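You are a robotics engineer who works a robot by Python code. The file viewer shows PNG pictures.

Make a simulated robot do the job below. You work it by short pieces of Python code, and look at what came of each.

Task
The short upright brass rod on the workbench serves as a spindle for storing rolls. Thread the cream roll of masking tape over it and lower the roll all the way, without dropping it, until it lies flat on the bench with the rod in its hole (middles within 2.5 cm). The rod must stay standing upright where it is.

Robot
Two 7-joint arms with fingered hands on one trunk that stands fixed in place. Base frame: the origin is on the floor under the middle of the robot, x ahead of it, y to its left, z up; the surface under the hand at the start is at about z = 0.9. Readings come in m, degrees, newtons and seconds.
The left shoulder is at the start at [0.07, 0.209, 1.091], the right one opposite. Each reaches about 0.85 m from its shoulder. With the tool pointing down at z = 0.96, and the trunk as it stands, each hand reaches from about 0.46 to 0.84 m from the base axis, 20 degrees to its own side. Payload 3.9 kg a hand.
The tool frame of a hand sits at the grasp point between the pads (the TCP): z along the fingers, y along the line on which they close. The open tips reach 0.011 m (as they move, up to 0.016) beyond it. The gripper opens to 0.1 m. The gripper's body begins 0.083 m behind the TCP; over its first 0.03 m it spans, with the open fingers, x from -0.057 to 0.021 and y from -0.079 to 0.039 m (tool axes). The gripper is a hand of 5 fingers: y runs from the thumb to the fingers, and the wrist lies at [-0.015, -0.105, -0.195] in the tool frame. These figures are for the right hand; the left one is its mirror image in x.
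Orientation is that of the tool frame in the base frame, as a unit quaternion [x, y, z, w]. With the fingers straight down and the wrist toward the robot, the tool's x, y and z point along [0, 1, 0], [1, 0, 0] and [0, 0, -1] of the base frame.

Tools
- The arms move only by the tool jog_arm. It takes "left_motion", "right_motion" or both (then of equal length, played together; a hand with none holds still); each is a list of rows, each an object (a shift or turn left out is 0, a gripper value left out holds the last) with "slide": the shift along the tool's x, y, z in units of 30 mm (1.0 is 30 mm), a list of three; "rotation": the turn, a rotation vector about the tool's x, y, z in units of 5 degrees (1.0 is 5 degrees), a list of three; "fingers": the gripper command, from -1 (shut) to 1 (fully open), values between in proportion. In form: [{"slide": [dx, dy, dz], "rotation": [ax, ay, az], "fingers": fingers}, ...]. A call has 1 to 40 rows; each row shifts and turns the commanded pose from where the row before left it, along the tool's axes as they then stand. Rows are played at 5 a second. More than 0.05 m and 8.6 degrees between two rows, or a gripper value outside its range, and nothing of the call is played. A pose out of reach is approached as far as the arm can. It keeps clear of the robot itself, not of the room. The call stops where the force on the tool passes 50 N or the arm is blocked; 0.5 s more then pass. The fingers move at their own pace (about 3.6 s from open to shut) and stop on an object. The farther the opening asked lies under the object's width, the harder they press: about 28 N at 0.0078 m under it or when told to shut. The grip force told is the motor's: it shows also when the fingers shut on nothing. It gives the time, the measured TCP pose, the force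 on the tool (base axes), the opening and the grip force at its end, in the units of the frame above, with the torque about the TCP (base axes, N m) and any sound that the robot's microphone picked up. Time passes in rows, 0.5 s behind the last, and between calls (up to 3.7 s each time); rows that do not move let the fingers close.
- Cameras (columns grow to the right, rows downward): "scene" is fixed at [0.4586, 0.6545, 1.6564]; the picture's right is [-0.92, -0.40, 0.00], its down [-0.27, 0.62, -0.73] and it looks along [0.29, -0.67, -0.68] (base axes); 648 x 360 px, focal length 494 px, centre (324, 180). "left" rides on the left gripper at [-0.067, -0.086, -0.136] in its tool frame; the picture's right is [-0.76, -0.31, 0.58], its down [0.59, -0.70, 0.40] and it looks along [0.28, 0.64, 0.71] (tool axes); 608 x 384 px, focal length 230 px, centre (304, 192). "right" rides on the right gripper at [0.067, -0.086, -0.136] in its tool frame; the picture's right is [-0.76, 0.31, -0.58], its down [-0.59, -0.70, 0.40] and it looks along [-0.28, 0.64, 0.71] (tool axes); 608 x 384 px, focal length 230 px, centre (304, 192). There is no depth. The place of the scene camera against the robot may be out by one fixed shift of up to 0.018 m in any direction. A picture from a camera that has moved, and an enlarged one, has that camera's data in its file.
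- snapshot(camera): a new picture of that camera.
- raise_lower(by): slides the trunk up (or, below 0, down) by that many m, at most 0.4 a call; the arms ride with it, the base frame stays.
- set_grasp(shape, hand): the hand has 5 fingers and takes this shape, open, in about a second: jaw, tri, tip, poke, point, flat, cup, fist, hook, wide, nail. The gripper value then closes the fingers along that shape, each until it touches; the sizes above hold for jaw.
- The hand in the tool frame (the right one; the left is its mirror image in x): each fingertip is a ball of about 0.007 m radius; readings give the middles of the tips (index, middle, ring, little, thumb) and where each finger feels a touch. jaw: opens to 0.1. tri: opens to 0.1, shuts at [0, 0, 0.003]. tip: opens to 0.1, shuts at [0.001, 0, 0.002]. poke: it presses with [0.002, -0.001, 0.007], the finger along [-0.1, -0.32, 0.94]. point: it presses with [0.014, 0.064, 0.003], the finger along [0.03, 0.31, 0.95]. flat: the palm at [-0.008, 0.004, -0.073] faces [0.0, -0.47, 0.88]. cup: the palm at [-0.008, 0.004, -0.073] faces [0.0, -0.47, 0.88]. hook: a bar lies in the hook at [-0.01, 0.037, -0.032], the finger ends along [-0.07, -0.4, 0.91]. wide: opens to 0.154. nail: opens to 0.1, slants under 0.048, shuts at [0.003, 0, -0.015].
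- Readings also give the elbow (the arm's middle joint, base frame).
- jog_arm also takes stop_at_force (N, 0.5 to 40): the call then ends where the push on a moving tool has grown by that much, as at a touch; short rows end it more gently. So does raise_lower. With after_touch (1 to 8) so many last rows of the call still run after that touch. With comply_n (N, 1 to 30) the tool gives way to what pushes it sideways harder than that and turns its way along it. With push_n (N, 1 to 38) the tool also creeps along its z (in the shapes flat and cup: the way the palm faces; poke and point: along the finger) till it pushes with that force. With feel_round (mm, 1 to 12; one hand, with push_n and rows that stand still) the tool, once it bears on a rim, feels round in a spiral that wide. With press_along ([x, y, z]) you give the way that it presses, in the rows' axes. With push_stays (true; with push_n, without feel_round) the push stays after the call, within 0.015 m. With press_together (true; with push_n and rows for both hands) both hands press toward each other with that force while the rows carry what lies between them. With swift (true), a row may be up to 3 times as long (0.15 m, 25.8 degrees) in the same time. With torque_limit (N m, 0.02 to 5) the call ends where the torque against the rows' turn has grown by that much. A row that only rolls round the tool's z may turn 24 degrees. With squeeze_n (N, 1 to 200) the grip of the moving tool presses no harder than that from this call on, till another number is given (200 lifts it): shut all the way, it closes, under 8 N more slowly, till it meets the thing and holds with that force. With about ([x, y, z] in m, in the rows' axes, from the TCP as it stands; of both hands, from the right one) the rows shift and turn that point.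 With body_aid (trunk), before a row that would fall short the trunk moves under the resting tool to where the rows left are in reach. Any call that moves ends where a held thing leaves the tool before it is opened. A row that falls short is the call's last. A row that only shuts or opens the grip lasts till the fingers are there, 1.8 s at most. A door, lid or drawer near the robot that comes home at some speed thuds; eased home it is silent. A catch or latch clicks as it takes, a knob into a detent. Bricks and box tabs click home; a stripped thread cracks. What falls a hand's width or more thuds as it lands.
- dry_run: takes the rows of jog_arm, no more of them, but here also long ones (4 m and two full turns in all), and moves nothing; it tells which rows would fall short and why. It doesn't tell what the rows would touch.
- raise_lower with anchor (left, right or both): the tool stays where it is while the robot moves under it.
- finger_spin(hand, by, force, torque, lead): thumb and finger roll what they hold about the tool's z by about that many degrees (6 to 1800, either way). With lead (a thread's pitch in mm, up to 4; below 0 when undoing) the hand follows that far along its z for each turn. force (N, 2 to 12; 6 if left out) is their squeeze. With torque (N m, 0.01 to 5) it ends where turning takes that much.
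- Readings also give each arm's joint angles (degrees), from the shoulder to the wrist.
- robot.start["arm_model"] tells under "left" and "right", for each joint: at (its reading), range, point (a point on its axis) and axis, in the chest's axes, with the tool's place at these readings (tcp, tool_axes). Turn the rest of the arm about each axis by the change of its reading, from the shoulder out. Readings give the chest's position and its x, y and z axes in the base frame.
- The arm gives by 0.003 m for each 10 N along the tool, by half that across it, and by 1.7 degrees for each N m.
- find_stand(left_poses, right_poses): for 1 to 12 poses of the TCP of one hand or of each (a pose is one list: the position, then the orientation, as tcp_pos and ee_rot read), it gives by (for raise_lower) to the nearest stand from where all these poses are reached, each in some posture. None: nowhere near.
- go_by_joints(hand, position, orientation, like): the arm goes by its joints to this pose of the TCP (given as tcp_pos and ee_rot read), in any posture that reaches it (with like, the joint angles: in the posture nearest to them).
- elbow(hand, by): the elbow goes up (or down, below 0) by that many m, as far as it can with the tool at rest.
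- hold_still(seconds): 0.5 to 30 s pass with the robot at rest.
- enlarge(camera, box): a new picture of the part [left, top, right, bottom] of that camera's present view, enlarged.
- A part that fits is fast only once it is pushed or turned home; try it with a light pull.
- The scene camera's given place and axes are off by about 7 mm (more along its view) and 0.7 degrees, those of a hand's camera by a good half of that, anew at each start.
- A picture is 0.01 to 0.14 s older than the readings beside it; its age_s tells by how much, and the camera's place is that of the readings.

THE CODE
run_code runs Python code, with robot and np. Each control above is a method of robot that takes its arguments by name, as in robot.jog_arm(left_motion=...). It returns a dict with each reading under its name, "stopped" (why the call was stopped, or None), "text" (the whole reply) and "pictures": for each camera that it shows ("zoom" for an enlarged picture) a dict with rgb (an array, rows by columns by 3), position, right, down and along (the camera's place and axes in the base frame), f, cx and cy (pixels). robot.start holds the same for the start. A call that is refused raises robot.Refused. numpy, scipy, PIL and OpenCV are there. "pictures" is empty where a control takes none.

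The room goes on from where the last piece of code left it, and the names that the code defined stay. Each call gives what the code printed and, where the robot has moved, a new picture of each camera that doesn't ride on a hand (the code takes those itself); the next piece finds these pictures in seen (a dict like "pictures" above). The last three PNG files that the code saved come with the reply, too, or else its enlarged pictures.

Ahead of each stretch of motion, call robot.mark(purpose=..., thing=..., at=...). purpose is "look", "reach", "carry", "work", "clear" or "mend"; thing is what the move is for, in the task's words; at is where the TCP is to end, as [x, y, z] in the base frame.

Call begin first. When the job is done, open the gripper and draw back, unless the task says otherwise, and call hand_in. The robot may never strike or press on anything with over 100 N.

Request:
begin()

```text
The code runs in /workdir/runs/start0.
clock: 0.0
left_tcp_pos: [0.4952, 0.3604, 1.0625]
left_ee_rot: [0.645, 0.764, 0.0, 0.0]
left_ft_force: [0.5, 0.4, 0.3]
left_ft_torque: [0.0, 0.01, -0.04]
left_width: 0.0998
left_grasp_force: 0.0
left_shape: jaw
left_fingertips: [[-0.0069, 0.0548, 0.0002], [0.0108, 0.057, 0.0041], [0.0276, 0.0576, -0.0001], [0.0431, 0.0549, -0.021], [0.0, -0.058, 0.0031]]
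left_joint angles: [145.9, 85.3, 60.8, 114.8, -67.1, -100.0, 68.5]
left_elbow: [0.1086, 0.4956, 1.1247]
right_tcp_pos: [0.5758, -0.1645, 1.1681]
right_ee_rot: [0.646, 0.763, 0.001, 0.0]
right_ft_force: [0.4, 0.0, 0.7]
right_ft_torque: [0.01, -0.01, 0.0]
right_width: 0.1001
right_grasp_force: 0.0
right_shape: jaw
right_fingertips: [[0.0064, 0.0548, -0.0006], [-0.0111, 0.0571, 0.0038], [-0.0282, 0.0565, -0.0002], [-0.043, 0.0527, -0.0213], [0.0001, -0.0581, 0.0026]]
right_joint angles: [150.1, 41.3, 54.2, 89.5, 90.6, 80.0, -172.5]
right_elbow: [0.2029, -0.3844, 1.2844]
trunk travel left (down, up): [-0.732, 0.108]
chest position: [0.0003, -0.0002, 1.0913]
chest axes: [[1.0, 0.0, 0.0], [0.0, 1.0, 0.0], [0.0, 0.0, 1.0]]
at 0 s; pictures: scene
```

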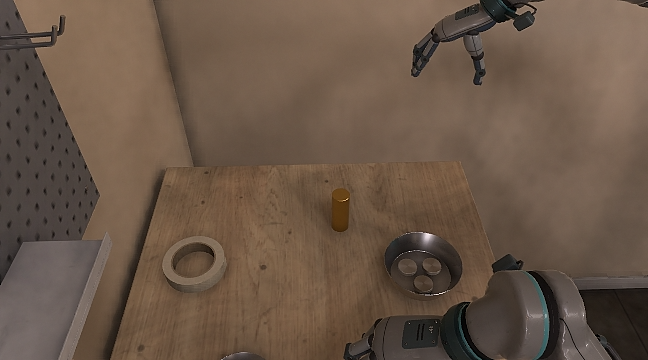

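```python
from PIL import Image
print(robot.start.keys())
print(robot.start['arm_model'])
s=robot.snapshot(camera='scene')
print(s['text'])
P=s['pictures']['scene']
print({k:v for k,v in P.items() if k!='rgb'})
l=robot.snapshot(camera='left'); r=robot.snapshot(camera='right')
L0=l['pictures']['left']; R0=r['pictures']['right']
for Q in (L0,R0): print({k:v for k,v in Q.items() if k!='rgb'})
Image.fromarray(P['rgb']).resize((1296,720),Image.LANCZOS).save('s0.png')
Image.fromarray(L0['rgb']).resize((1216,768),Image.LANCZOS).save('l0.png')
Image.fromarray(R0['rgb']).resize((1216,768),Image.LANCZOS).save('r0.png')
```

```text
dict_keys(['stopped', 'text', 'clock', 'left_tcp_pos', 'left_ee_rot', 'left_ft_force', 'left_ft_torque', 'left_width', 'left_grasp_force', 'left_shape', 'left_fingertips', 'left_joint angles', 'left_elbow', 'right_tcp_pos', 'right_ee_rot', 'right_ft_force', 'right_ft_torque', 'right_width', 'right_grasp_force', 'right_shape', 'right_fingertips', 'right_joint angles', 'right_elbow', 'trunk travel left (down, up)', 'chest position', 'chest axes', 'pictures', 'arm_model'])
{'left': {'at': [145.86, 85.29, 60.78, 114.78, -67.1, -99.96, 68.49], 'range': [[-66.0, 170.0], [-23.0, 147.0], [-147.0, 147.0], [2.0, 144.0], [-164.0, 164.0], [-164.0, 164.0], [-172.0, 172.0]], 'point': [[0.07, 0.1395, 0.0], [0.07, 0.2087, 0.0], [0.074, 0.2949, 0.0059], [0.1097, 0.4938, 0.0328], [0.2073, 0.4677, 0.0808], [0.3884, 0.3571, 0.167], [0.4211, 0.3626, 0.1231]], 'axis': [[0.0, -1.0, 0.0], [-0.8277, 0.0, 0.5612], [-0.0461, -0.9966, -0.068], [0.4493, 0.0401, -0.8925], [-0.7907, 0.4828, -0.3764], [-0.8786, -0.4698, -0.0858], [-0.5937, -0.1002, 0.7985]], 'slides': [False, False, False, False, False, False, False], 'tcp': [0.4947, 0.3598, -0.0279], 'tool_axes': [[-0.166, 0.9861, 0.0004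], [0.9861, 0.166, 0.0003], [0.0002, 0.0005, -1.0]]}, 'right': {'at': [150.08, 41.31, 54.22, 89.45, 90.55, 80.04, -172.46], 'range': [[-66.0, 170.0], [-23.0, 147.0], [-147.0, 147.0], [2.0, 144.0], [-164.0, 164.0], [-164.0, 164.0], [-172.0, 172.0]], 'point': [[0.07, -0.1395, 0.0], [0.07, -0.2088, 0.0], [0.1024, -0.2658, 0.0563], [0.2009, -0.3809, 0.1927], [0.2956, -0.3356, 0.2313], [0.4737, -0.1974, 0.2722], [0.5064, -0.1919, 0.2283]], 'axis': [[0.0, -1.0, 0.0], [0.8667, 0.0, -0.4988], [0.3747, -0.6601, 0.6511], [-0.5107, 0.4392, 0.7391], [0.7774, 0.6031, 0.1788], [0.0666, 0.8819, -0.4668], [0.5946, 0.1, -0.7978]], 'slides': [False, False, False, False, False, False, False], 'tcp': [0.5752, -0.1651, 0.0774], 'tool_axes': [[-0.1647, 0.9863, 0.0009], [0.9863, 0.1647, 0.0014], [0.0012, 0.0012, -1.0]]}}
taken
{'position': array([0.4586, 0.6545, 1.6564]), 'right': array([-0.9154, -0.4025,  0.    ]), 'down': array([-0.2741,  0.6235, -0.7321]), 'along': array([ 0.2947, -0.6702, -0.6811]), 'f': 494.5, 'cx': 324.0, 'cy': 180.0, 'age_s': 0.045}
{'position': array([0.4208, 0.2793, 1.1988]), 'right': array([-0.1776, -0.7968, -0.5774]), 'down': array([-0.7911,  0.4646, -0.3978]), 'along': array([ 0.5853,  0.3862, -0.7129]), 'f': 229.5, 'cx': 304.0, 'cy': 192.0, 'age_s': 0.038}
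{'position': array([ 0.4791, -0.1122,  1.304 ]), 'right': array([ 0.4258, -0.6968,  0.5772]), 'down': array([-0.5962, -0.6959, -0.4004]), 'along': array([ 0.6806, -0.1736, -0.7118]), 'f': 229.5, 'cx': 304.0, 'cy': 192.0, 'age_s': 0.041}
at 0 s; pictures: s0.png, l0.png, r0.png
```

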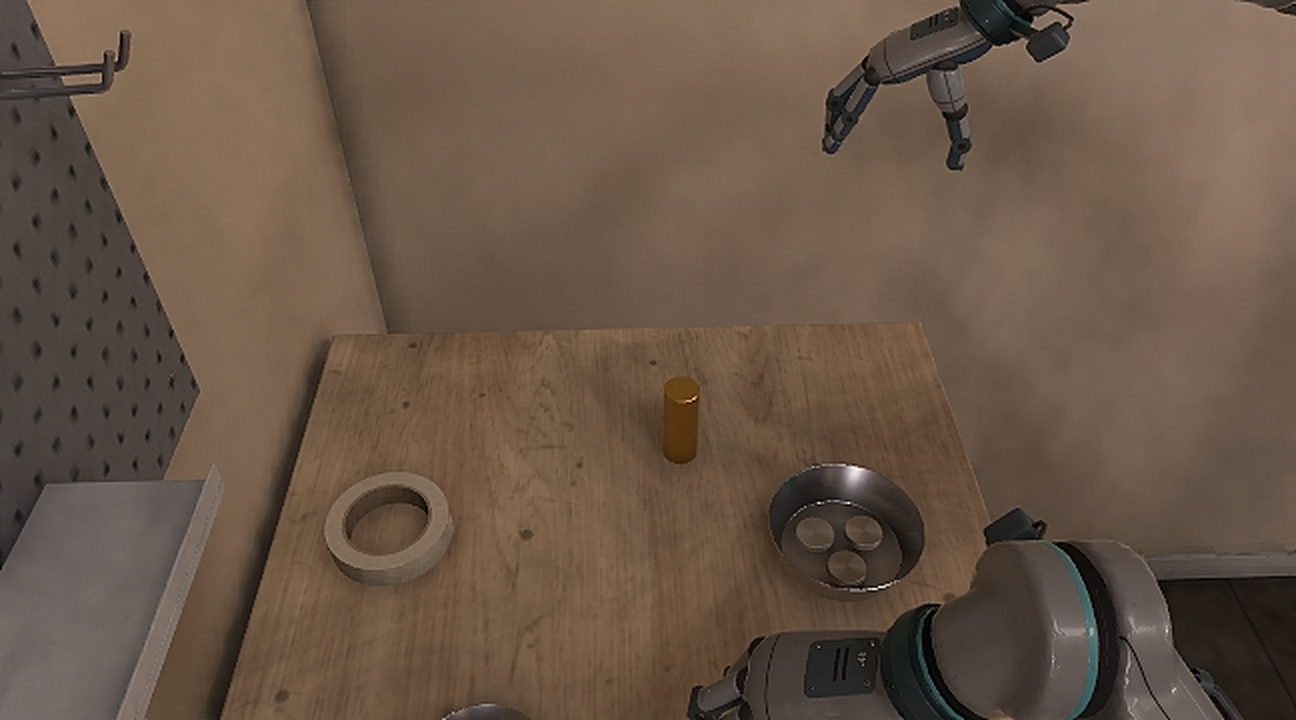

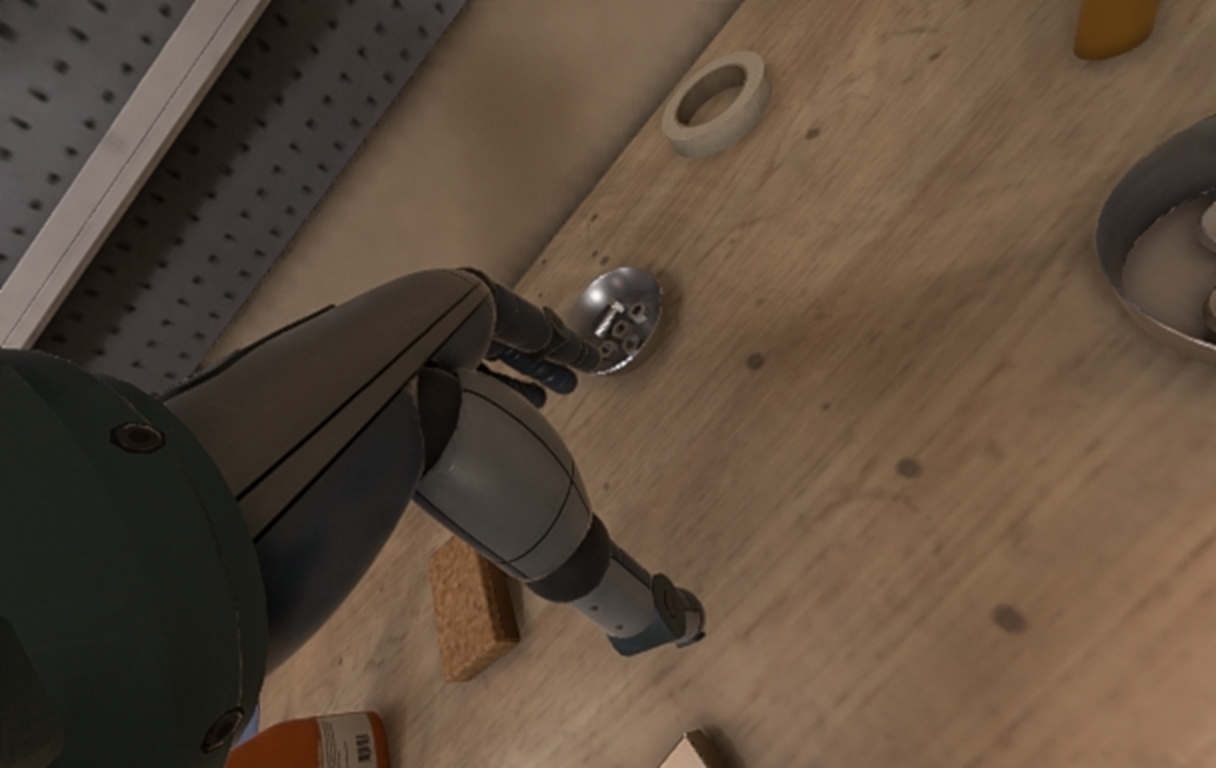

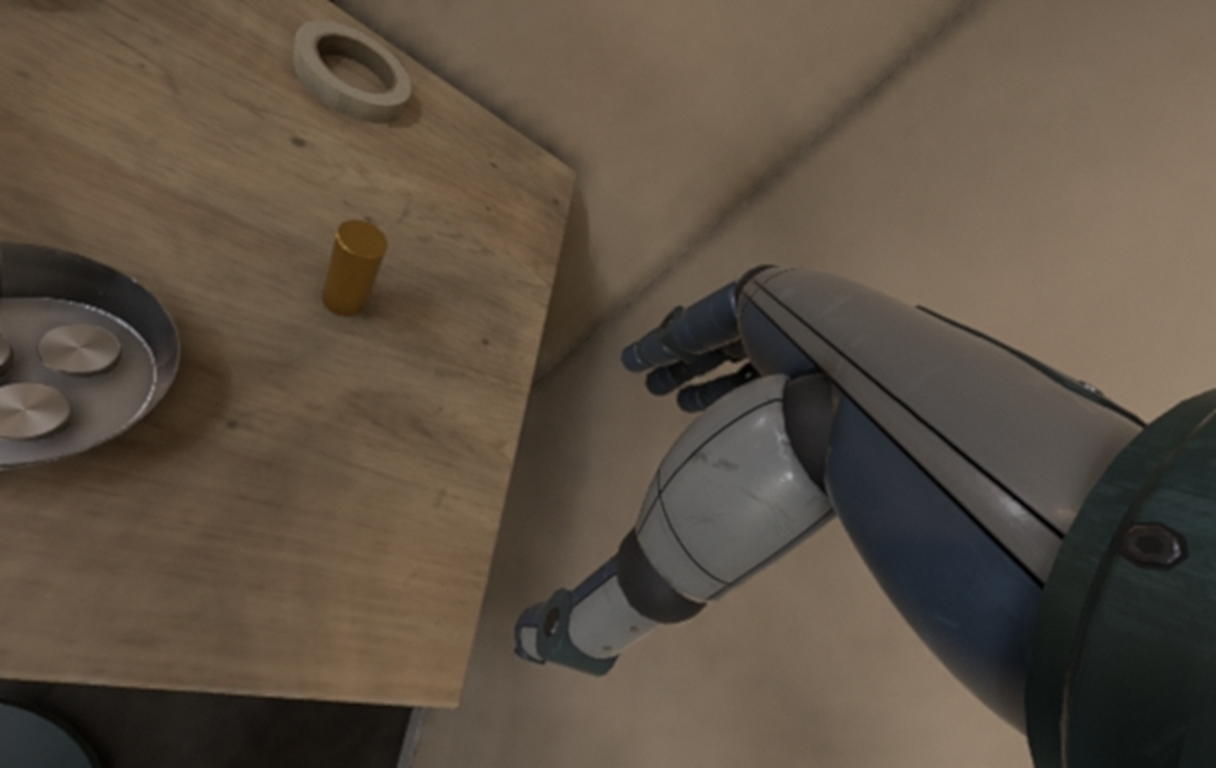

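```python
def ray(Q,u,v):
    d=Q['along']+Q['right']*(u-Q['cx'])/Q['f']+Q['down']*(v-Q['cy'])/Q['f']
    return np.array(Q['position']),d/np.linalg.norm(d)
def onz(Q,u,v,z):
    o,d=ray(Q,u,v); return o+d*(z-o[2])/d[2]
def proj(Q,p):
    d=np.asarray(p)-Q['position']; a=d@Q['along']
    return np.stack([Q['cx']+Q['f']*(d@Q['right'])/a,Q['cy']+Q['f']*(d@Q['down'])/a],-1)
def tri(obs):
    A=np.zeros((3,3));b=np.zeros(3)
    for Q,u,v in obs:
        o,d=ray(Q,u,v);M=np.eye(3)-np.outer(d,d);A+=M;b+=M@o
    p=np.linalg.solve(A,b)
    return p,[np.linalg.norm(np.cross(p-ray(Q,u,v)[0],ray(Q,u,v)[1])) for Q,u,v in obs]
def info(Q): return {k:v for k,v in Q.items() if k!='rgb'}
Zs_roll=robot.enlarge(camera='scene',box=[140,220,248,305])['pictures']['zoom']
Zs_rod=robot.enlarge(camera='scene',box=[290,175,398,245])['pictures']['zoom']
Zr=robot.enlarge(camera='right',box=[110,0,250,170])['pictures']['zoom']
for n,Q in (('a',Zs_roll),('b',Zs_rod),('c',Zr)):
    print(Q['rgb'].shape,info(Q)); Image.fromarray(Q['rgb']).save(n+'.png')
print(tri([(P,341,194.5),(R0,180,119.5)]))
print(tri([(P,194,259.5),(R0,176,32.5),(L0,356.5,48)]))
```

```text
(360, 648, 3) {'position': array([0.4586, 0.6545, 1.6564]), 'right': array([-0.9154, -0.4025,  0.    ]), 'down': array([-0.2741,  0.6235, -0.7321]), 'along': array([ 0.2947, -0.6702, -0.6811]), 'f': 2094.5, 'cx': 874.6, 'cy': -169.4, 'age_s': 0.045}
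(360, 648, 3) {'position': array([0.4586, 0.6545, 1.6564]), 'right': array([-0.9154, -0.4025,  0.    ]), 'down': array([-0.2741,  0.6235, -0.7321]), 'along': array([ 0.2947, -0.6702, -0.6811]), 'f': 2543.4, 'cx': 221.1, 'cy': 25.7, 'age_s': 0.045}
(384, 608, 3) {'position': array([ 0.4791, -0.1122,  1.304 ]), 'right': array([ 0.4258, -0.6968,  0.5772]), 'down': array([-0.5962, -0.6959, -0.4004]), 'along': array([ 0.6806, -0.1736, -0.7118]), 'f': 518.3, 'cx': 584.1, 'cy': 433.7, 'age_s': 0.041}
(array([0.6970064 , 0.03163203, 0.99876269]), [np.float64(0.0004565130793109242), np.float64(0.0004565130793110273)])
(array([0.90490171, 0.23542933, 0.92676589]), [np.float64(0.004344122511569483), np.float64(0.0015764386774669752), np.float64(0.005338646765473895)])
at 0 s; pictures: a.png, b.png, c.png
```

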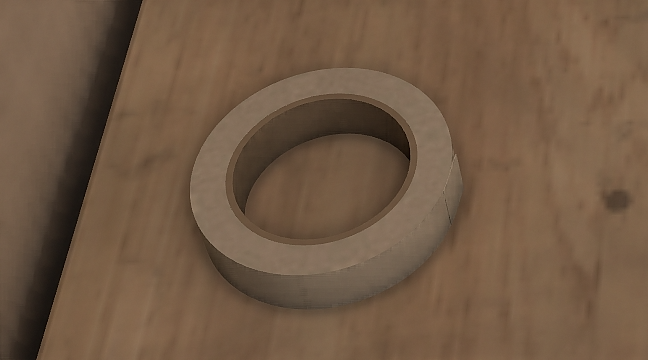

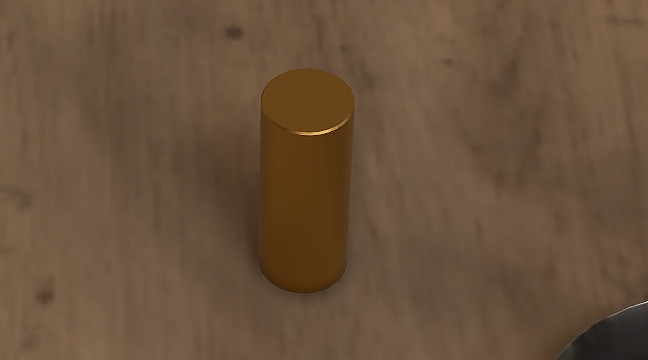

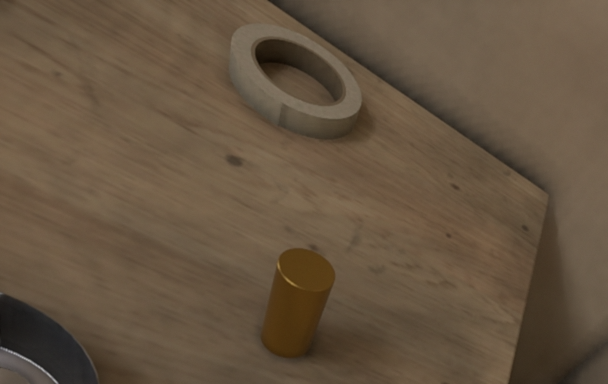

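```python
from scipy.optimize import least_squares
from scipy.spatial.transform import Rotation as Rot
def circ(Q,pts,z):
    p=np.array([onz(Q,u,v,z) for u,v in pts])[:,:2]
    r=least_squares(lambda x:np.linalg.norm(p-x[:2],axis=1)-x[2],[*p.mean(0),0.03])
    return r.x.round(4),np.abs(r.fun).max().round(4)
outer=[(190,192),(205,141),(250,96),(300,74),(348,68),(400,78),(440,111),(452,150),(438,200),(400,238),(350,265),(295,275),(240,264),(203,232)]
inner=[(233,186),(245,149),(280,115),(340,98),(390,114),(410,155),(398,193),(360,226),(305,239),(255,224)]
for z in (0.92,0.927,0.935):
    print(z,circ(Zs_roll,outer,z),circ(Zs_roll,inner,z))
inb=[(245,208),(262,174),(300,144),(345,133),(385,140),(408,160)]
for z in (0.895,0.9,0.905): print(z,circ(Zs_roll,inb,z))
top=[(261,101),(275,78),(308,68),(342,79),(355,102),(340,126),(308,135),(275,125)]
bot=[(259,262),(270,282),(302,293),(335,282),(346,262)]
for z in (0.99,1.0): print(z,circ(Zs_rod,top,z))
for z in (0.895,0.9,0.905): print(z,circ(Zs_rod,bot,z))
# knots
print(tri([(Zs_roll,617,201),(Zr,234,160),(L0,406.5,66.5)]))
print(tri([(Zs_roll,617,201),(Zr,234,160)]))
print(tri([(Zs_rod,233,32),(Zr,314,247)]))
print(tri([(P,166,167.5),(Zr,547,195)]))
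print(tri([(P,460.5,161),(R0,229.5,353.5)]))
print('table far',onz(P,111,359,0.9),'pan',onz(P,423,264,0.94),onz(P,385,262,0.94),onz(P,462,266,0.94),'bowl',onz(L0,309,160,0.93),onz(P,243,352,0.93))
print('shelf', tri([(P,108,232),(L0,130,0)]))
Zl=robot.enlarge(camera='left',box=[300,10,420,100])['pictures']['zoom'];Image.fromarray(Zl['rgb']).save('a.png');print(info(Zl))
Zh=robot.enlarge(camera='scene',box=[390,0,552,90])['pictures']['zoom'];Image.fromarray(Zh['rgb']).save('b.png');print(info(Zh))
S=robot.start
Rr=Rot.from_quat(S['right_ee_rot']).as_matrix()
print(proj(Zh,np.array(S['right_fingertips'])@Rr.T+S['right_tcp_pos']))
print(proj(R0,np.array(S['right_fingertips'])@Rr.T+S['right_tcp_pos'])*2)
Rl=Rot.from_quat(S['left_ee_rot']).as_matrix()
print(proj(L0,np.array(S['left_fingertips'])@Rl.T+S['left_tcp_pos'])*2)
```

```text
0.92 (array([0.9127, 0.2265, 0.0567]), np.float64(0.0007)) (array([0.9121, 0.2266, 0.0384]), np.float64(0.0007))
0.927 (array([0.9084, 0.2306, 0.0562]), np.float64(0.0007)) (array([0.9078, 0.2306, 0.0381]), np.float64(0.0007))
0.935 (array([0.9034, 0.2352, 0.0556]), np.float64(0.0007)) (array([0.9029, 0.2353, 0.0377]), np.float64(0.0007))
0.895 (array([0.9128, 0.226 , 0.0381]), np.float64(0.0005))
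0.9 (array([0.9098, 0.2288, 0.0379]), np.float64(0.0005))
0.905 (array([0.9068, 0.2316, 0.0376]), np.float64(0.0005))
0.99 (array([0.7007, 0.0235, 0.0176]), np.float64(0.0003))
1.0 (array([0.697 , 0.033 , 0.0173]), np.float64(0.0003))
0.895 (array([0.703 , 0.0181, 0.0174]), np.float64(0.0001))
0.9 (array([0.7014, 0.0223, 0.0173]), np.float64(0.0001))
0.905 (array([0.6998, 0.0265, 0.0172]), np.float64(0.0001))
(array([0.79235269, 0.18598905, 0.90474201]), [np.float64(0.00448664296640442), np.float64(0.0035833030824483137), np.float64(0.006060344680993659)])
(array([0.79140629, 0.18269444, 0.90859231]), [np.float64(0.0016769251651699364), np.float64(0.0016769251651698974)])
(array([0.71743422, 0.0346768 , 1.01616626]), [np.float64(0.012202605358218752), np.float64(0.012202605358218288)])
(array([1.12897579, 0.02528291, 0.90628648]), [np.float64(0.0017913113623474956), np.float64(0.0017913113623474733)])
(array([ 0.5185085 , -0.25452776,  0.9193673 ]), [np.float64(0.0005943063658588304), np.float64(0.0005943063658586062)])
table far [0.93012012 0.43773333 0.9       ] pan [0.51630073 0.08093552 0.94      ] [0.58030027 0.10417981 0.94      ] [0.45112955 0.0571402  0.94      ] bowl [0.69831527 0.40128459 0.93      ] [0.72975892 0.35376854 0.93      ]
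shelf (array([0.8168667 , 0.43460256, 1.22845311]), [np.float64(0.02063915441310285), np.float64(0.020639154413102722)])
{'position': array([0.4208, 0.2793, 1.1988]), 'right': array([-0.1776, -0.7968, -0.5774]), 'down': array([-0.7911,  0.4646, -0.3978]), 'along': array([ 0.5853,  0.3862, -0.7129]), 'f': 979.1, 'cx': 65.1, 'cy': 776.5, 'age_s': 0.038}
{'position': array([0.4586, 0.6545, 1.6564]), 'right': array([-0.9154, -0.4025,  0.    ]), 'down': array([-0.2741,  0.6235, -0.7321]), 'along': array([ 0.2947, -0.6702, -0.6811]), 'f': 1978.2, 'cx': -264.0, 'cy': 720.0, 'age_s': 0.045}
[[ 96.19512578 310.2390412 ]
 [ 94.47123305 298.79414636]
 [100.9668995  273.45525122]
 [118.18811197 219.67455588]
 [343.53282905 341.67791162]]
[[633.68139988 362.91416721]
 [656.97875515 386.22784288]
 [688.66432586 405.12816437]
 [744.33006776 413.25268666]
 [539.99505943 636.81015212]]
[[584.03910454 362.94254483]
 [559.81817727 386.22338757]
 [527.87660418 402.78806246]
 [471.56313822 410.0581373 ]
 [676.87746548 635.19988471]]
at 0 s; pictures: a.png, b.png
```

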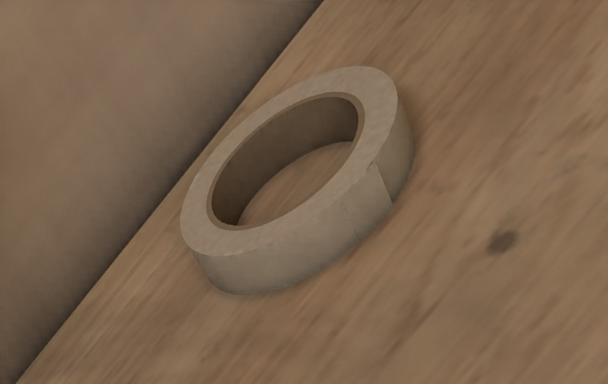

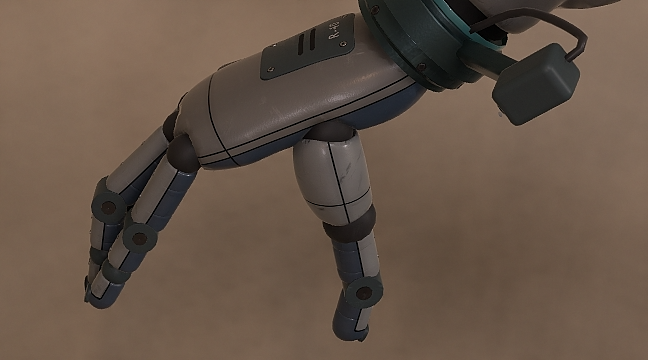

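```python
def pose_R(yaw,pitch,roll=0):
    R0_=np.array([[0,1,0],[1,0,0],[0,0,-1]],float).T
    return Rot.from_euler('z',yaw,degrees=True).as_matrix()@Rot.from_euler('y',-pitch,degrees=True).as_matrix()@Rot.from_euler('x',roll,degrees=True).as_matrix()@R0_
def rows_from(poses,p0,R0_,fingers=None):
    rows=[];p=np.array(p0,float);R=R0_
    for i,(p1,R1) in enumerate(poses):
        row={'slide':(R.T@(np.array(p1)-p)/0.03).tolist(),'rotation':(Rot.from_matrix(R.T@R1).as_rotvec(degrees=True)/5).tolist()}
        if fingers is not None:
            f=fingers[i] if hasattr(fingers,'__len__') else fingers
            if f is not None: row['fingers']=float(f)
        rows.append(row);p=np.array(p1,float);R=R1
    return rows
def cur(r): return np.array(r['left_tcp_pos']),Rot.from_quat(r['left_ee_rot']).as_matrix()
# finger joints of the right hand in its tool frame
def on_tool_x(Q,u,v,x,p,R):
    o,d=ray(Q,u,v);o=R.T@(o-p);d=R.T@d;return o+d*(x-o[0])/d[0]
pr=np.array(S['right_tcp_pos'])
for n,(u,v,x) in dict(mcp=(184,155,0.011),pip=(139,238,0.018),dip=(115,270,0.009),tip=(101,296,0.0064),thb=(330,135,0.0),thm=(350,222,0.0),thip=(363,292,0.011),tht=(348,326,0)).items():
    print(n,on_tool_x(Zh,u-5,v+15,x,pr,Rr).round(4))
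p0,Rc=cur(S)
for yaw,pitch,roll in [(0,15,0),(0,20,0),(0,23,0),(0,26,0),(0,30,0),(15,18,-15),(20,15,-20),(-10,20,15),(-20,15,28)]:
    c=np.array([0.907,0.231,0.914]);y=np.radians(yaw)
    p=c-0.047*np.array([np.cos(y),np.sin(y),0]);R=pose_R(yaw,pitch,roll)
    w=p+R@np.array([0.015,-0.105,-0.195])
    d=robot.dry_run(left_motion=rows_from([(p,R)],p0,Rc))
    print(yaw,pitch,roll,w.round(3),np.linalg.norm(w-[0.07,0.209,1.091]).round(3),d['text'])
```

```text
mcp [ 0.011   0.0279 -0.0772]
pip [ 0.018   0.0414 -0.0387]
dip [ 0.009   0.0501 -0.0161]
tip [ 0.0064  0.0548 -0.0002]
thb [ 0.     -0.0316 -0.0887]
thm [ 0.     -0.048  -0.0494]
thip [ 0.011  -0.0596 -0.0222]
tht [ 0.     -0.0578  0.0023]
0 15 0 [0.708 0.246 1.075] 0.639 left hand would fall short: row 1 (row 1: the arm is stretched; short by 0.014 m and 1.0 degrees; no clear posture reaches the last pose from here; with body_aid the robot looks for a place from which the rows are in reach)
left fingertips at the last pose, as now bent (base frame): [[0.912, 0.224, 0.929], [0.915, 0.241, 0.925], [0.915, 0.258, 0.929], [0.906, 0.273, 0.949], [0.804, 0.23, 0.896]]
0 20 0 [0.695 0.246 1.061] 0.626 every row is in reach
left fingertips at the last pose, as now bent (base frame): [[0.911, 0.224, 0.933], [0.914, 0.241, 0.93], [0.914, 0.258, 0.934], [0.903, 0.273, 0.953], [0.806, 0.23, 0.892]]
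0 23 0 [0.687 0.246 1.052] 0.619 every row is in reach
left fingertips at the last pose, as now bent (base frame): [[0.91, 0.224, 0.936], [0.913, 0.241, 0.933], [0.913, 0.258, 0.937], [0.901, 0.273, 0.955], [0.807, 0.23, 0.889]]
0 26 0 [0.68  0.246 1.043] 0.613 every row is in reach
left fingertips at the last pose, as now bent (base frame): [[0.909, 0.224, 0.938], [0.912, 0.241, 0.936], [0.911, 0.258, 0.94], [0.899, 0.273, 0.957], [0.809, 0.23, 0.886]]
0 30 0 [0.672 0.246 1.03 ] 0.606 every row is in reach
left fingertips at the last pose, as now bent (base frame): [[0.907, 0.224, 0.942], [0.911, 0.241, 0.939], [0.91, 0.258, 0.943], [0.896, 0.273, 0.96], [0.811, 0.23, 0.883]]
15 18 -15 [0.693 0.241 1.057] 0.625 every row is in reach
left fingertips at the last pose, as now bent (base frame): [[0.913, 0.225, 0.933], [0.913, 0.241, 0.926], [0.909, 0.259, 0.925], [0.896, 0.276, 0.94], [0.809, 0.203, 0.894]]
20 15 -20 [0.697 0.24  1.059] 0.628 every row is in reach
left fingertips at the last pose, as now bent (base frame): [[0.913, 0.226, 0.931], [0.913, 0.242, 0.922], [0.908, 0.258, 0.92], [0.894, 0.276, 0.933], [0.81, 0.194, 0.897]]
-10 20 15 [0.693 0.232 1.059] 0.624 every row is in reach
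left fingertips at the last pose, as now bent (base frame): [[0.91, 0.223, 0.932], [0.915, 0.24, 0.933], [0.916, 0.256, 0.941], [0.906, 0.267, 0.962], [0.808, 0.248, 0.892]]
-20 15 28 [0.697 0.224 1.06 ] 0.628 every row is in reach
left fingertips at the last pose, as now bent (base frame): [[0.911, 0.222, 0.926], [0.917, 0.238, 0.931], [0.92, 0.251, 0.942], [0.911, 0.258, 0.966], [0.811, 0.266, 0.897]]
at 0 s; pictures: scene
```

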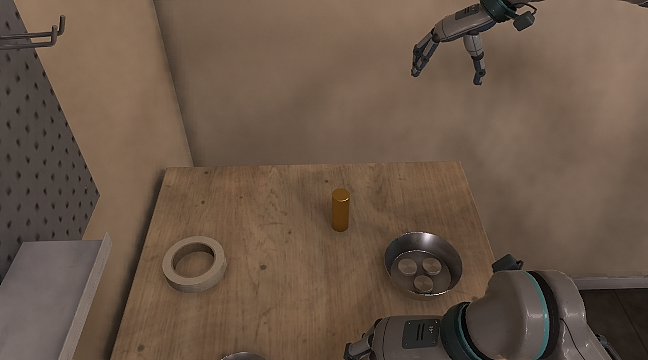

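```python
from scipy.spatial.transform import Slerp
def ease(n): return (1-np.cos(np.pi*np.arange(1,n+1)/n))/2
def bez(ctrl,s):
    c=np.array(ctrl,float)
    while len(c)>1: c=c[:-1]*(1-s)+c[1:]*s
    return c[0]
def path(ctrl,Ra,Rb,n):
    ts=np.linspace(0,1,400);pts=np.array([bez(ctrl,t) for t in ts]);L=np.r_[0,np.cumsum(np.linalg.norm(np.diff(pts,axis=0),axis=1))]
    sl=Slerp([0,1],Rot.from_matrix([Ra,Rb]))
    return [(bez(ctrl,np.interp(s*L[-1],L,ts)),sl(min(s,1)).as_matrix()) for s in ease(n)]
def fv(w): return w/0.05-1
def show(r):
    print('\n'.join(l for l in r['text'].split('\n') if not l.startswith('right_')))
pre=np.array([0.853,0.236,0.966]);Rg=pose_R(-6,20,8)
robot.mark(purpose='reach',thing='cream roll of masking tape',at=[0.860,0.237,0.918])
r=robot.set_grasp(shape='tri',hand='left');show(r)
p0,Rc=cur(r)
poses=path([p0,[0.80,0.25,1.05],pre],Rc,Rg,15)
rows=rows_from(poses,p0,Rc,fv(0.038))
d=robot.dry_run(left_motion=rows);print(d['text'])
if 'every row is in reach' in d['text']:
    r=robot.jog_arm(left_motion=rows);show(r)
    r1=r
    L1=robot.snapshot(camera='left')['pictures']['left']
    Image.fromarray(L1['rgb']).resize((1216,768),Image.LANCZOS).save('l1.png')
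    Z1=robot.enlarge(camera='scene',box=[130,185,346,305])['pictures']['zoom']
    Image.fromarray(Z1['rgb']).resize((1296,720),Image.LANCZOS).save('z1.png')
```

```text
clock: 0.9
left_tcp_pos: [0.4951, 0.3604, 1.0625]
left_ee_rot: [0.645, 0.764, 0.0, 0.0]
left_ft_force: [-1.1, -0.2, -0.9]
left_ft_torque: [-0.02, 0.01, -0.01]
left_width: 0.0998
left_grasp_force: 0.1
left_shape: tri
left_fingertips: [[-0.0077, 0.0549, 0.0004], [0.0087, 0.0566, 0.0032], [0.0238, -0.015, -0.035], [0.0338, -0.0134, -0.0434], [0.0, -0.058, 0.0031]]
left_joint angles: [145.9, 85.3, 60.8, 114.8, -67.1, -100.0, 68.5]
left_elbow: [0.1086, 0.4956, 1.1247]
trunk travel left (down, up): [-0.732, 0.108]
chest position: [0.0003, -0.0002, 1.0913]
chest axes: [[1.0, 0.0, 0.0], [0.0, 1.0, 0.0], [0.0, 0.0, 1.0]]
every row is in reach
left fingertips at the last pose, as now bent (base frame): [[0.903, 0.222, 0.984], [0.908, 0.239, 0.983], [0.827, 0.257, 0.997], [0.826, 0.266, 1.006], [0.799, 0.241, 0.944]]
clock: 4.3
left_tcp_pos: [0.853, 0.237, 0.9665]
left_ee_rot: [0.721, 0.668, 0.166, 0.079]
left_ft_force: [-0.7, 0.3, -0.5]
left_ft_torque: [0.0, 0.01, -0.02]
left_width: 0.0378
left_grasp_force: 0.0
left_shape: tri
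left_fingertips: [[-0.0084, 0.026, 0.0041], [0.0077, 0.0257, 0.0035], [0.0241, -0.0167, -0.041], [0.0326, -0.0162, -0.0492], [0.0003, -0.0269, 0.0042]]
left_joint angles: [98.2, 18.4, 68.7, 30.7, -79.7, -37.4, 23.7]
left_elbow: [0.3532, 0.2768, 1.1175]
left joints allow a turn about the tool's z of: [0.0, -40.0]
trunk travel left (down, up): [-0.732, 0.108]
chest position: [0.0003, -0.0002, 1.0914]
chest axes: [[1.0, 0.0, 0.0], [0.0, 1.0, 0.0], [0.0, 0.0, 1.0]]
at 5 s; pictures: scene, l1.png, z1.png
```

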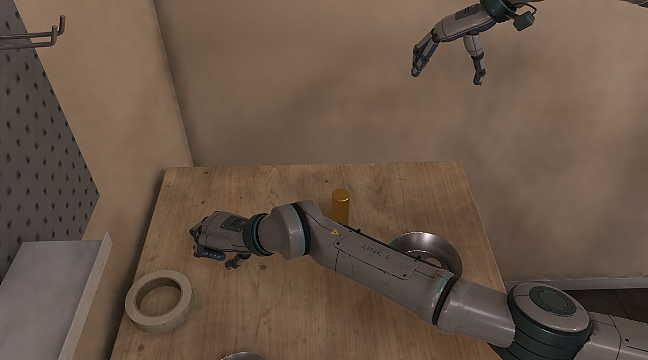

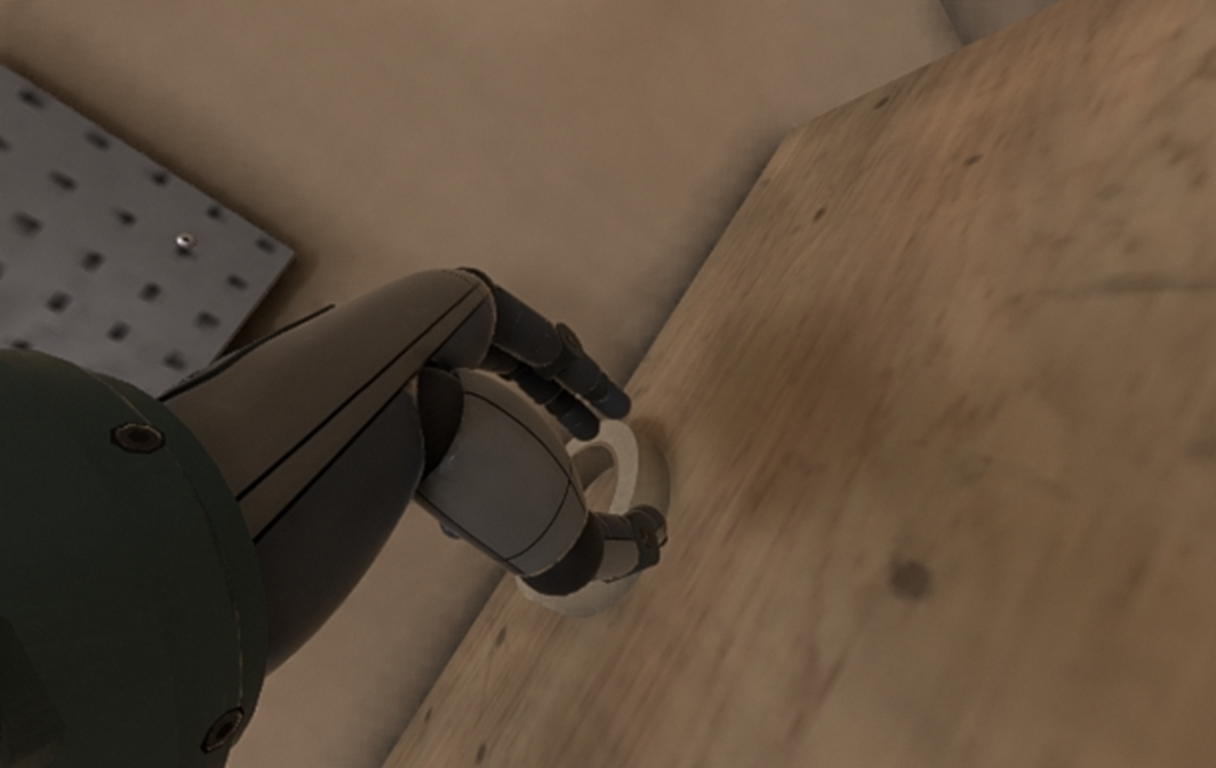

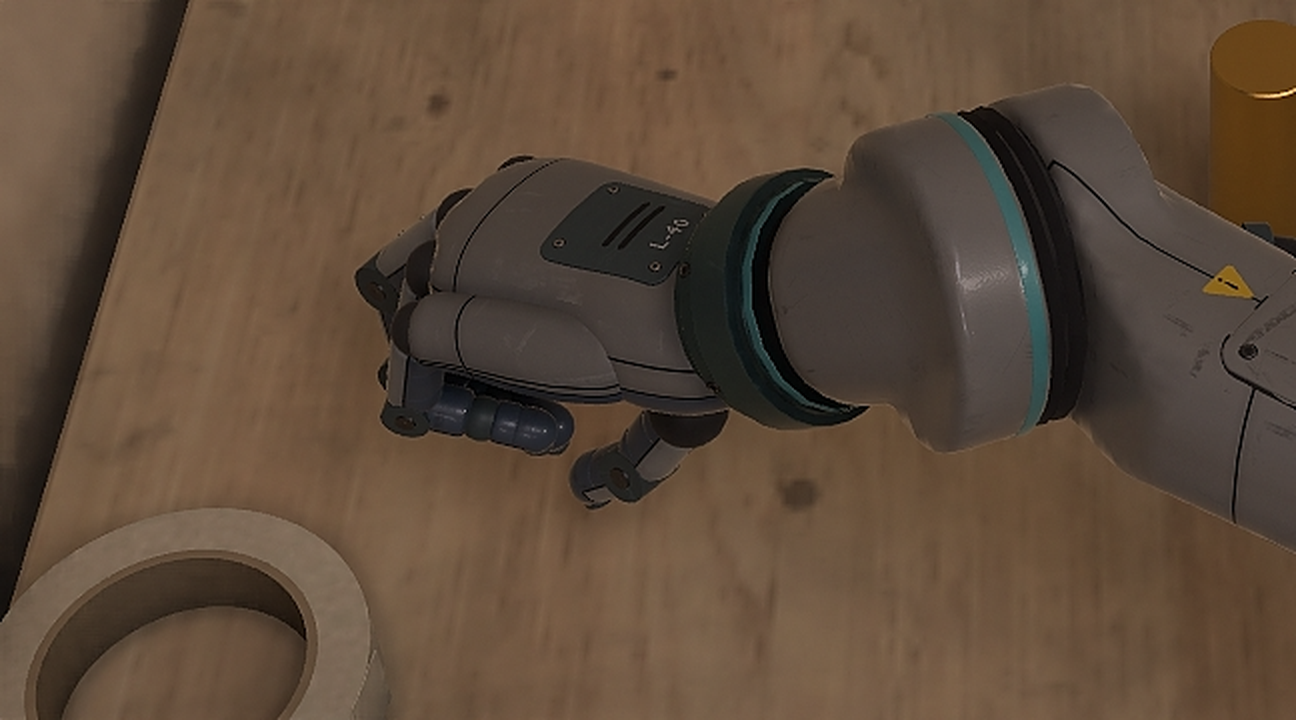

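```python
Z2=robot.enlarge(camera='scene',box=[105,258,213,343])['pictures']['zoom']
Image.fromarray(Z2['rgb']).resize((1296,720),Image.LANCZOS).save('a.png');print(info(Z2))
Zl2=robot.enlarge(camera='left',box=[230,180,390,320])['pictures']['zoom']
Image.fromarray(Zl2['rgb']).resize((1216,768),Image.LANCZOS).save('b.png');print(info(Zl2))
Zr2=robot.enlarge(camera='right',box=[100,0,220,76])['pictures']['zoom']
Image.fromarray(Zr2['rgb']).resize((1216,768),Image.LANCZOS).save('c.png');print(info(Zr2))
print(onz(P,158,295,0.927))
```

```text
{'position': array([0.4586, 0.6545, 1.6564]), 'right': array([-0.9154, -0.4025,  0.    ]), 'down': array([-0.2741,  0.6235, -0.7321]), 'along': array([ 0.2947, -0.6702, -0.6811]), 'f': 2094.5, 'cx': 1022.8, 'cy': -330.4, 'age_s': 0.027}
{'position': array([0.7203, 0.1628, 1.0567]), 'right': array([-0.1281, -0.6586, -0.7414]), 'down': array([-0.4878,  0.6928, -0.5311]), 'along': array([ 0.8635,  0.2936, -0.41  ]), 'f': 629.4, 'cx': 287.5, 'cy': 32.9, 'age_s': 0.02}
{'position': array([ 0.4791, -0.1122,  1.3039]), 'right': array([ 0.4258, -0.6968,  0.5771]), 'down': array([-0.5962, -0.6959, -0.4003]), 'along': array([ 0.6806, -0.1736, -0.7118]), 'f': 1159.5, 'cx': 1031.6, 'cy': 970.1, 'age_s': 0.024}
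[0.91974526 0.32029536 0.927     ]
at 5 s; pictures: a.png, b.png, c.png
```

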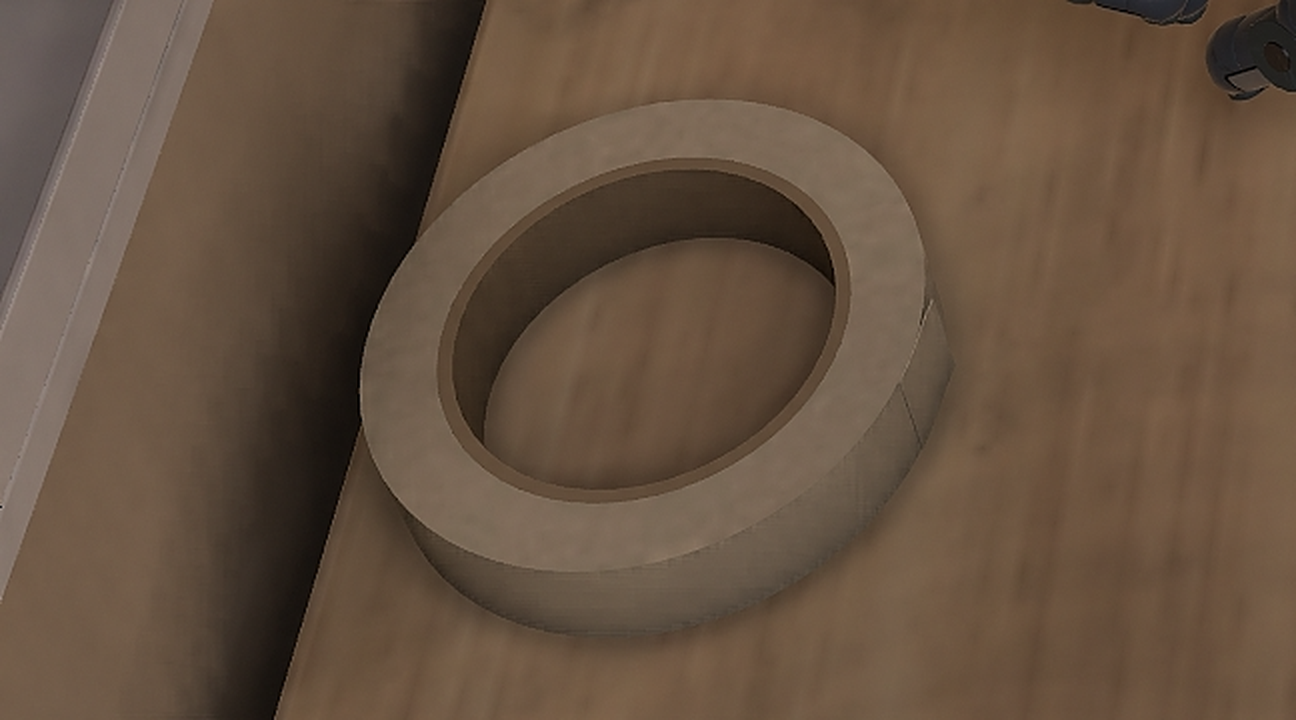

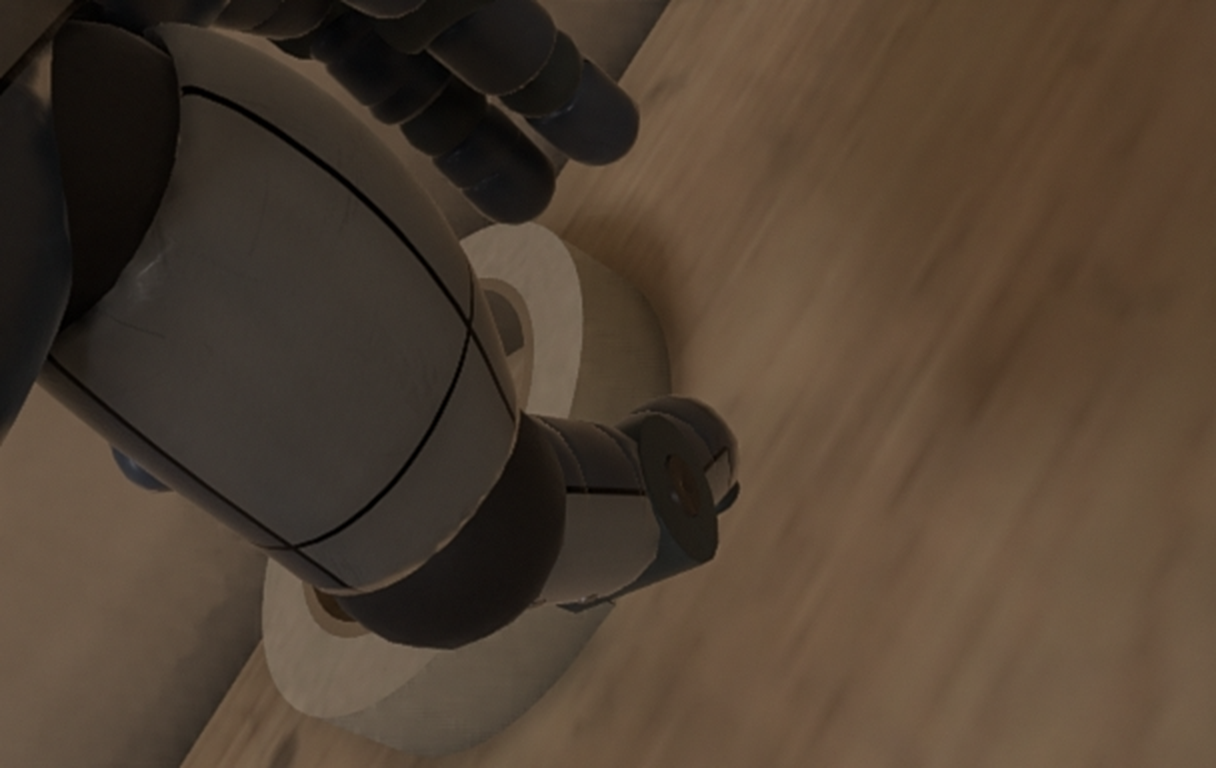

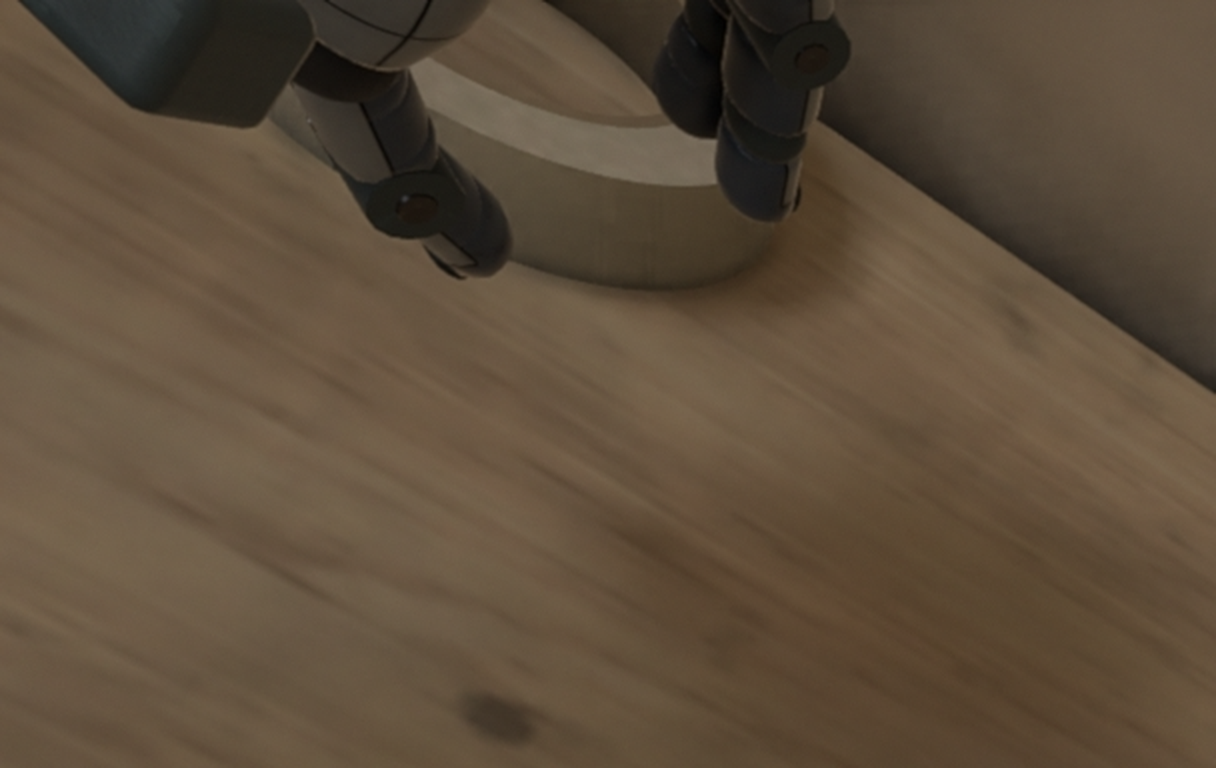

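```python
def corr(Q,e):
    B=np.array([Q['right'],Q['down'],Q['along']]).T
    B2=B@Rot.from_rotvec(e[3:]).as_matrix()
    return dict(Q,position=Q['position']+B@e[:3],right=B2[:,0],down=B2[:,1],along=B2[:,2])
h2=lambda L:[(u/2,v/2) for u,v in L]
def tips(r,h='left'):
    return np.array(r[h+'_fingertips'])@Rot.from_quat(r[h+'_ee_rot']).as_matrix().T+r[h+'_tcp_pos']
T1=tips(r1);TR=tips(S,'right')
fix=[('l',Zl2,(296,59),T1[0]),('l',Zl2,(256,90),T1[1]),('l',Zl2,(342.5,224),T1[4]),
     ('r',Zr2,(380,91.5),T1[0]),('r',Zr2,(346,49),T1[1]),('r',Zr2,(237,120),T1[4]),
     ('s',Z2,(620,29),T1[4]),('s',Zh,(101,294),TR[0]),('s',Zh,(348,326),TR[4]),
     ('r',R0,(318,178.5),TR[0]),('r',R0,(330,190.5),TR[1]),('r',R0,(345,199.5),TR[2])]
kn=[[('s',Zs_roll,(617,201)),('r',Zr2,(250,359)),('l',Zl,(501,242)),('l',L1,(455,290))],
    [('s',Z1,(219,51.5)),('l',L1,(409.5,106.5)),('r',Zr,(455,187))],
    [('s',Z1,(333.5,37)),('l',L1,(486,80)),('r',Zr,(448,235))],
    [('s',P,(206,172.5)),('l',L1,(440.5,51.5)),('r',Zr,(525,228))],
    [('s',Zs_rod,(233,32)),('r',R0,(242.5,170.5))],
    [('s',P,(460.5,161)),('r',R0,(229.5,353.5))]]
# circles: cam,Q,pts,object,radius key,level
cs=[('s',Zs_roll,outer,'c1','ro',1),('s',Zs_roll,inner,'c1','ri',1),('s',Zs_roll,inb,'c1','ri',0),
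    ('s',Zs_rod,top,'rod','rr',1),('s',Zs_rod,bot,'rod','rr',0),
    ('r',Zr,[(277,263),(295,248),(322,255),(335,277),(318,291),(290,284)],'rod','rr',1),
    ('r',Zr,[(262,337),(272,351),(290,356),(306,351)],'rod','rr',0),
    ('l',L0,h2([(1076,53),(1092,60),(1120,54),(1146,40)]),'rod','rr',0),
    ('l',Zl,[(181,228),(200,170),(250,115),(310,77),(360,66),(397,95),(385,146),(300,226),(215,256)],'c1','ro',1),
    ('l',Zl,[(212,204),(240,148),(290,108),(335,97),(357,118),(325,180),(270,218),(235,226)],'c1','ri',1),
    ('l',Zl,[(240,222),(265,185),(310,152),(350,141)],'c1','ri',0),
    ('s',Z2,h2([(360,385),(415,243),(550,135),(705,99),(850,142),(924,270),(880,425),(760,522),(575,572),(420,520)]),'c2','ro',1),
    ('s',Z2,h2([(453,365),(500,256),(590,190),(692,169),(790,203),(835,290),(790,402),(700,468),(600,490),(500,456)]),'c2','ri',1),
    ('s',Z2,h2([(484,420),(520,325),(610,258),(718,237),(800,262)]),'c2','ri',0),
    ('l',Zl2,h2([(470,235),(520,221),(565,245),(582,310),(572,400),(420,670),(325,717),(275,685),(262,620),(268,565)]),'c2','ro',1),
    ('l',Zl2,h2([(655,310),(670,380),(600,625),(530,705),(440,754)]),'c2','ro',0),
    ('r',Zr2,h2([(440,115),(520,152),(600,176),(690,186)]),'c2','ro',1),
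    ('r',Zr2,h2([(520,263),(590,283),(660,290),(740,272)]),'c2','ro',0)]
def unpack(x):
    return dict(s=x[0:6],l=x[6:12],r=x[12:18],zt=x[18],h=x[19],hr=x[20],ro=x[21],ri=x[22],rr=x[23],c1=x[24:26],c2=x[26:28],rod=x[28:30],k=x[30:].reshape(-1,2))
ang=np.linspace(0,2*np.pi,361);UC=np.c_[np.cos(ang),np.sin(ang),0*ang]
def dcurve(uv,pts):
    out=[]
    for p in pts:
        i=np.argmin(np.linalg.norm((uv[:-1]+uv[1:])/2-p,axis=1));t=uv[i+1]-uv[i];t/=np.linalg.norm(t);q=np.array(p)-uv[i]
        out.append(t[0]*q[1]-t[1]*q[0])
    return np.array(out)
def res(x):
    v=unpack(x);o=[]
    o+=list(v['s']/np.r_[[0.011]*3,[0.01]*3])
    for c in 'lr': o+=list(v[c]/np.r_[[0.003]*3,[0.006]*3])
    for c,Q,uv,p in fix:
        sg=np.hypot(1,0.0007*Q['f']/np.linalg.norm(p-Q['position']));o+=list((proj(corr(Q,v[c]),p)-uv)/sg)
    for k,ob in zip(v['k'],kn):
        for c,Q,uv in ob: o+=list(proj(corr(Q,v[c]),np.r_[k,v['zt']])-uv)
    for c,Q,pts,ob,rk,lv in cs:
        z=v['zt']+lv*(v['hr'] if ob=='rod' else v['h'])
        o+=list(dcurve(proj(corr(Q,v[c]),np.r_[v[ob],z]+v[rk]*UC),pts)/1.5)
    return np.array(o)
x0=np.r_[np.zeros(18),0.903,0.024,0.089,0.056,0.038,0.0173,0.908,0.231,0.92,0.32,0.7,0.025,np.array([onz(k[0][1],*k[0][2],0.903)[:2] for k in kn]).ravel()]
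sol=least_squares(res,x0,loss='soft_l1',x_scale=0.01)
V=unpack(sol.x);sd=unpack(np.sqrt(np.diag(np.linalg.inv(sol.jac.T@sol.jac))))
for k in V: print(k,np.round(V[k],4),np.round(sd[k],4) if k!='k' else '')
print(np.round(sol.fun[:80],1),np.abs(sol.fun[80:]).max(),sol.fun.std())
print('edge',[onz(corr(Z2,V['s']),u/2,v/2,V['zt']).round(3) for u,v in [(484,0),(275,718)]])
```

```text
s [-0.0105 -0.0039 -0.0034 -0.012   0.0074  0.0049] [0.0034 0.0033 0.0017 0.0035 0.0036 0.0012]
l [-0.0018  0.0074 -0.0051  0.0128  0.0009  0.0005] [0.0008 0.0006 0.0009 0.0018 0.0022 0.0014]
r [ 0.0001  0.0024 -0.0027 -0.002  -0.0061 -0.0016] [0.0011 0.0009 0.0016 0.0022 0.0032 0.0019]
zt 0.9004 0.0007
h 0.0246 0.0003
hr 0.0894 0.0007
ro 0.056 0.0002
ri 0.0379 0.0002
rr 0.0173 0.0002
c1 [0.9096 0.2384] [0.0009 0.0006]
c2 [0.9199 0.3292] [0.001  0.0007]
rod [0.6999 0.035 ] [0.0006 0.0006]
k [[ 0.7934  0.1884]
 [ 0.9923  0.0888]
 [ 0.9249  0.0445]
 [ 1.0379  0.007 ]
 [ 0.7761 -0.0743]
 [ 0.5159 -0.262 ]] 
[-1.  -0.4 -0.3 -1.2  0.7  0.5 -0.6  2.5 -1.7  2.1  0.1  0.1  0.   0.8
 -0.9 -0.3 -1.  -0.3  0.9  0.1  1.1 -0.5 -1.7  0.5 -0.5  0.1  1.5  1.4
 -1.2 -3.2 -0.6 -0.2  0.1  0.1 -0.2 -0.6 -0.   0.  -0.4 -0.3  0.1  0.
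  0.3 -0.2 -0.3 -0.2  0.1 -0.3 -0.5 -0.2 -0.1 -0.2  0.5  0.7  0.1 -0.2
 -0.3  0.1  0.4  0.3  0.1  0.2  0.  -0.1  0.4  0.2  0.2 -0.4  0.   0.
  0.2  0.1  0.2 -0.4 -0.1 -0.1  0.2  0.2  0.1 -0.1] 2.3525727731066595 0.6489312970251276
edge [array([1.021, 0.262, 0.9  ]), array([0.946, 0.421, 0.9  ])]
at 5 s; pictures: none, as the robot has not moved
```

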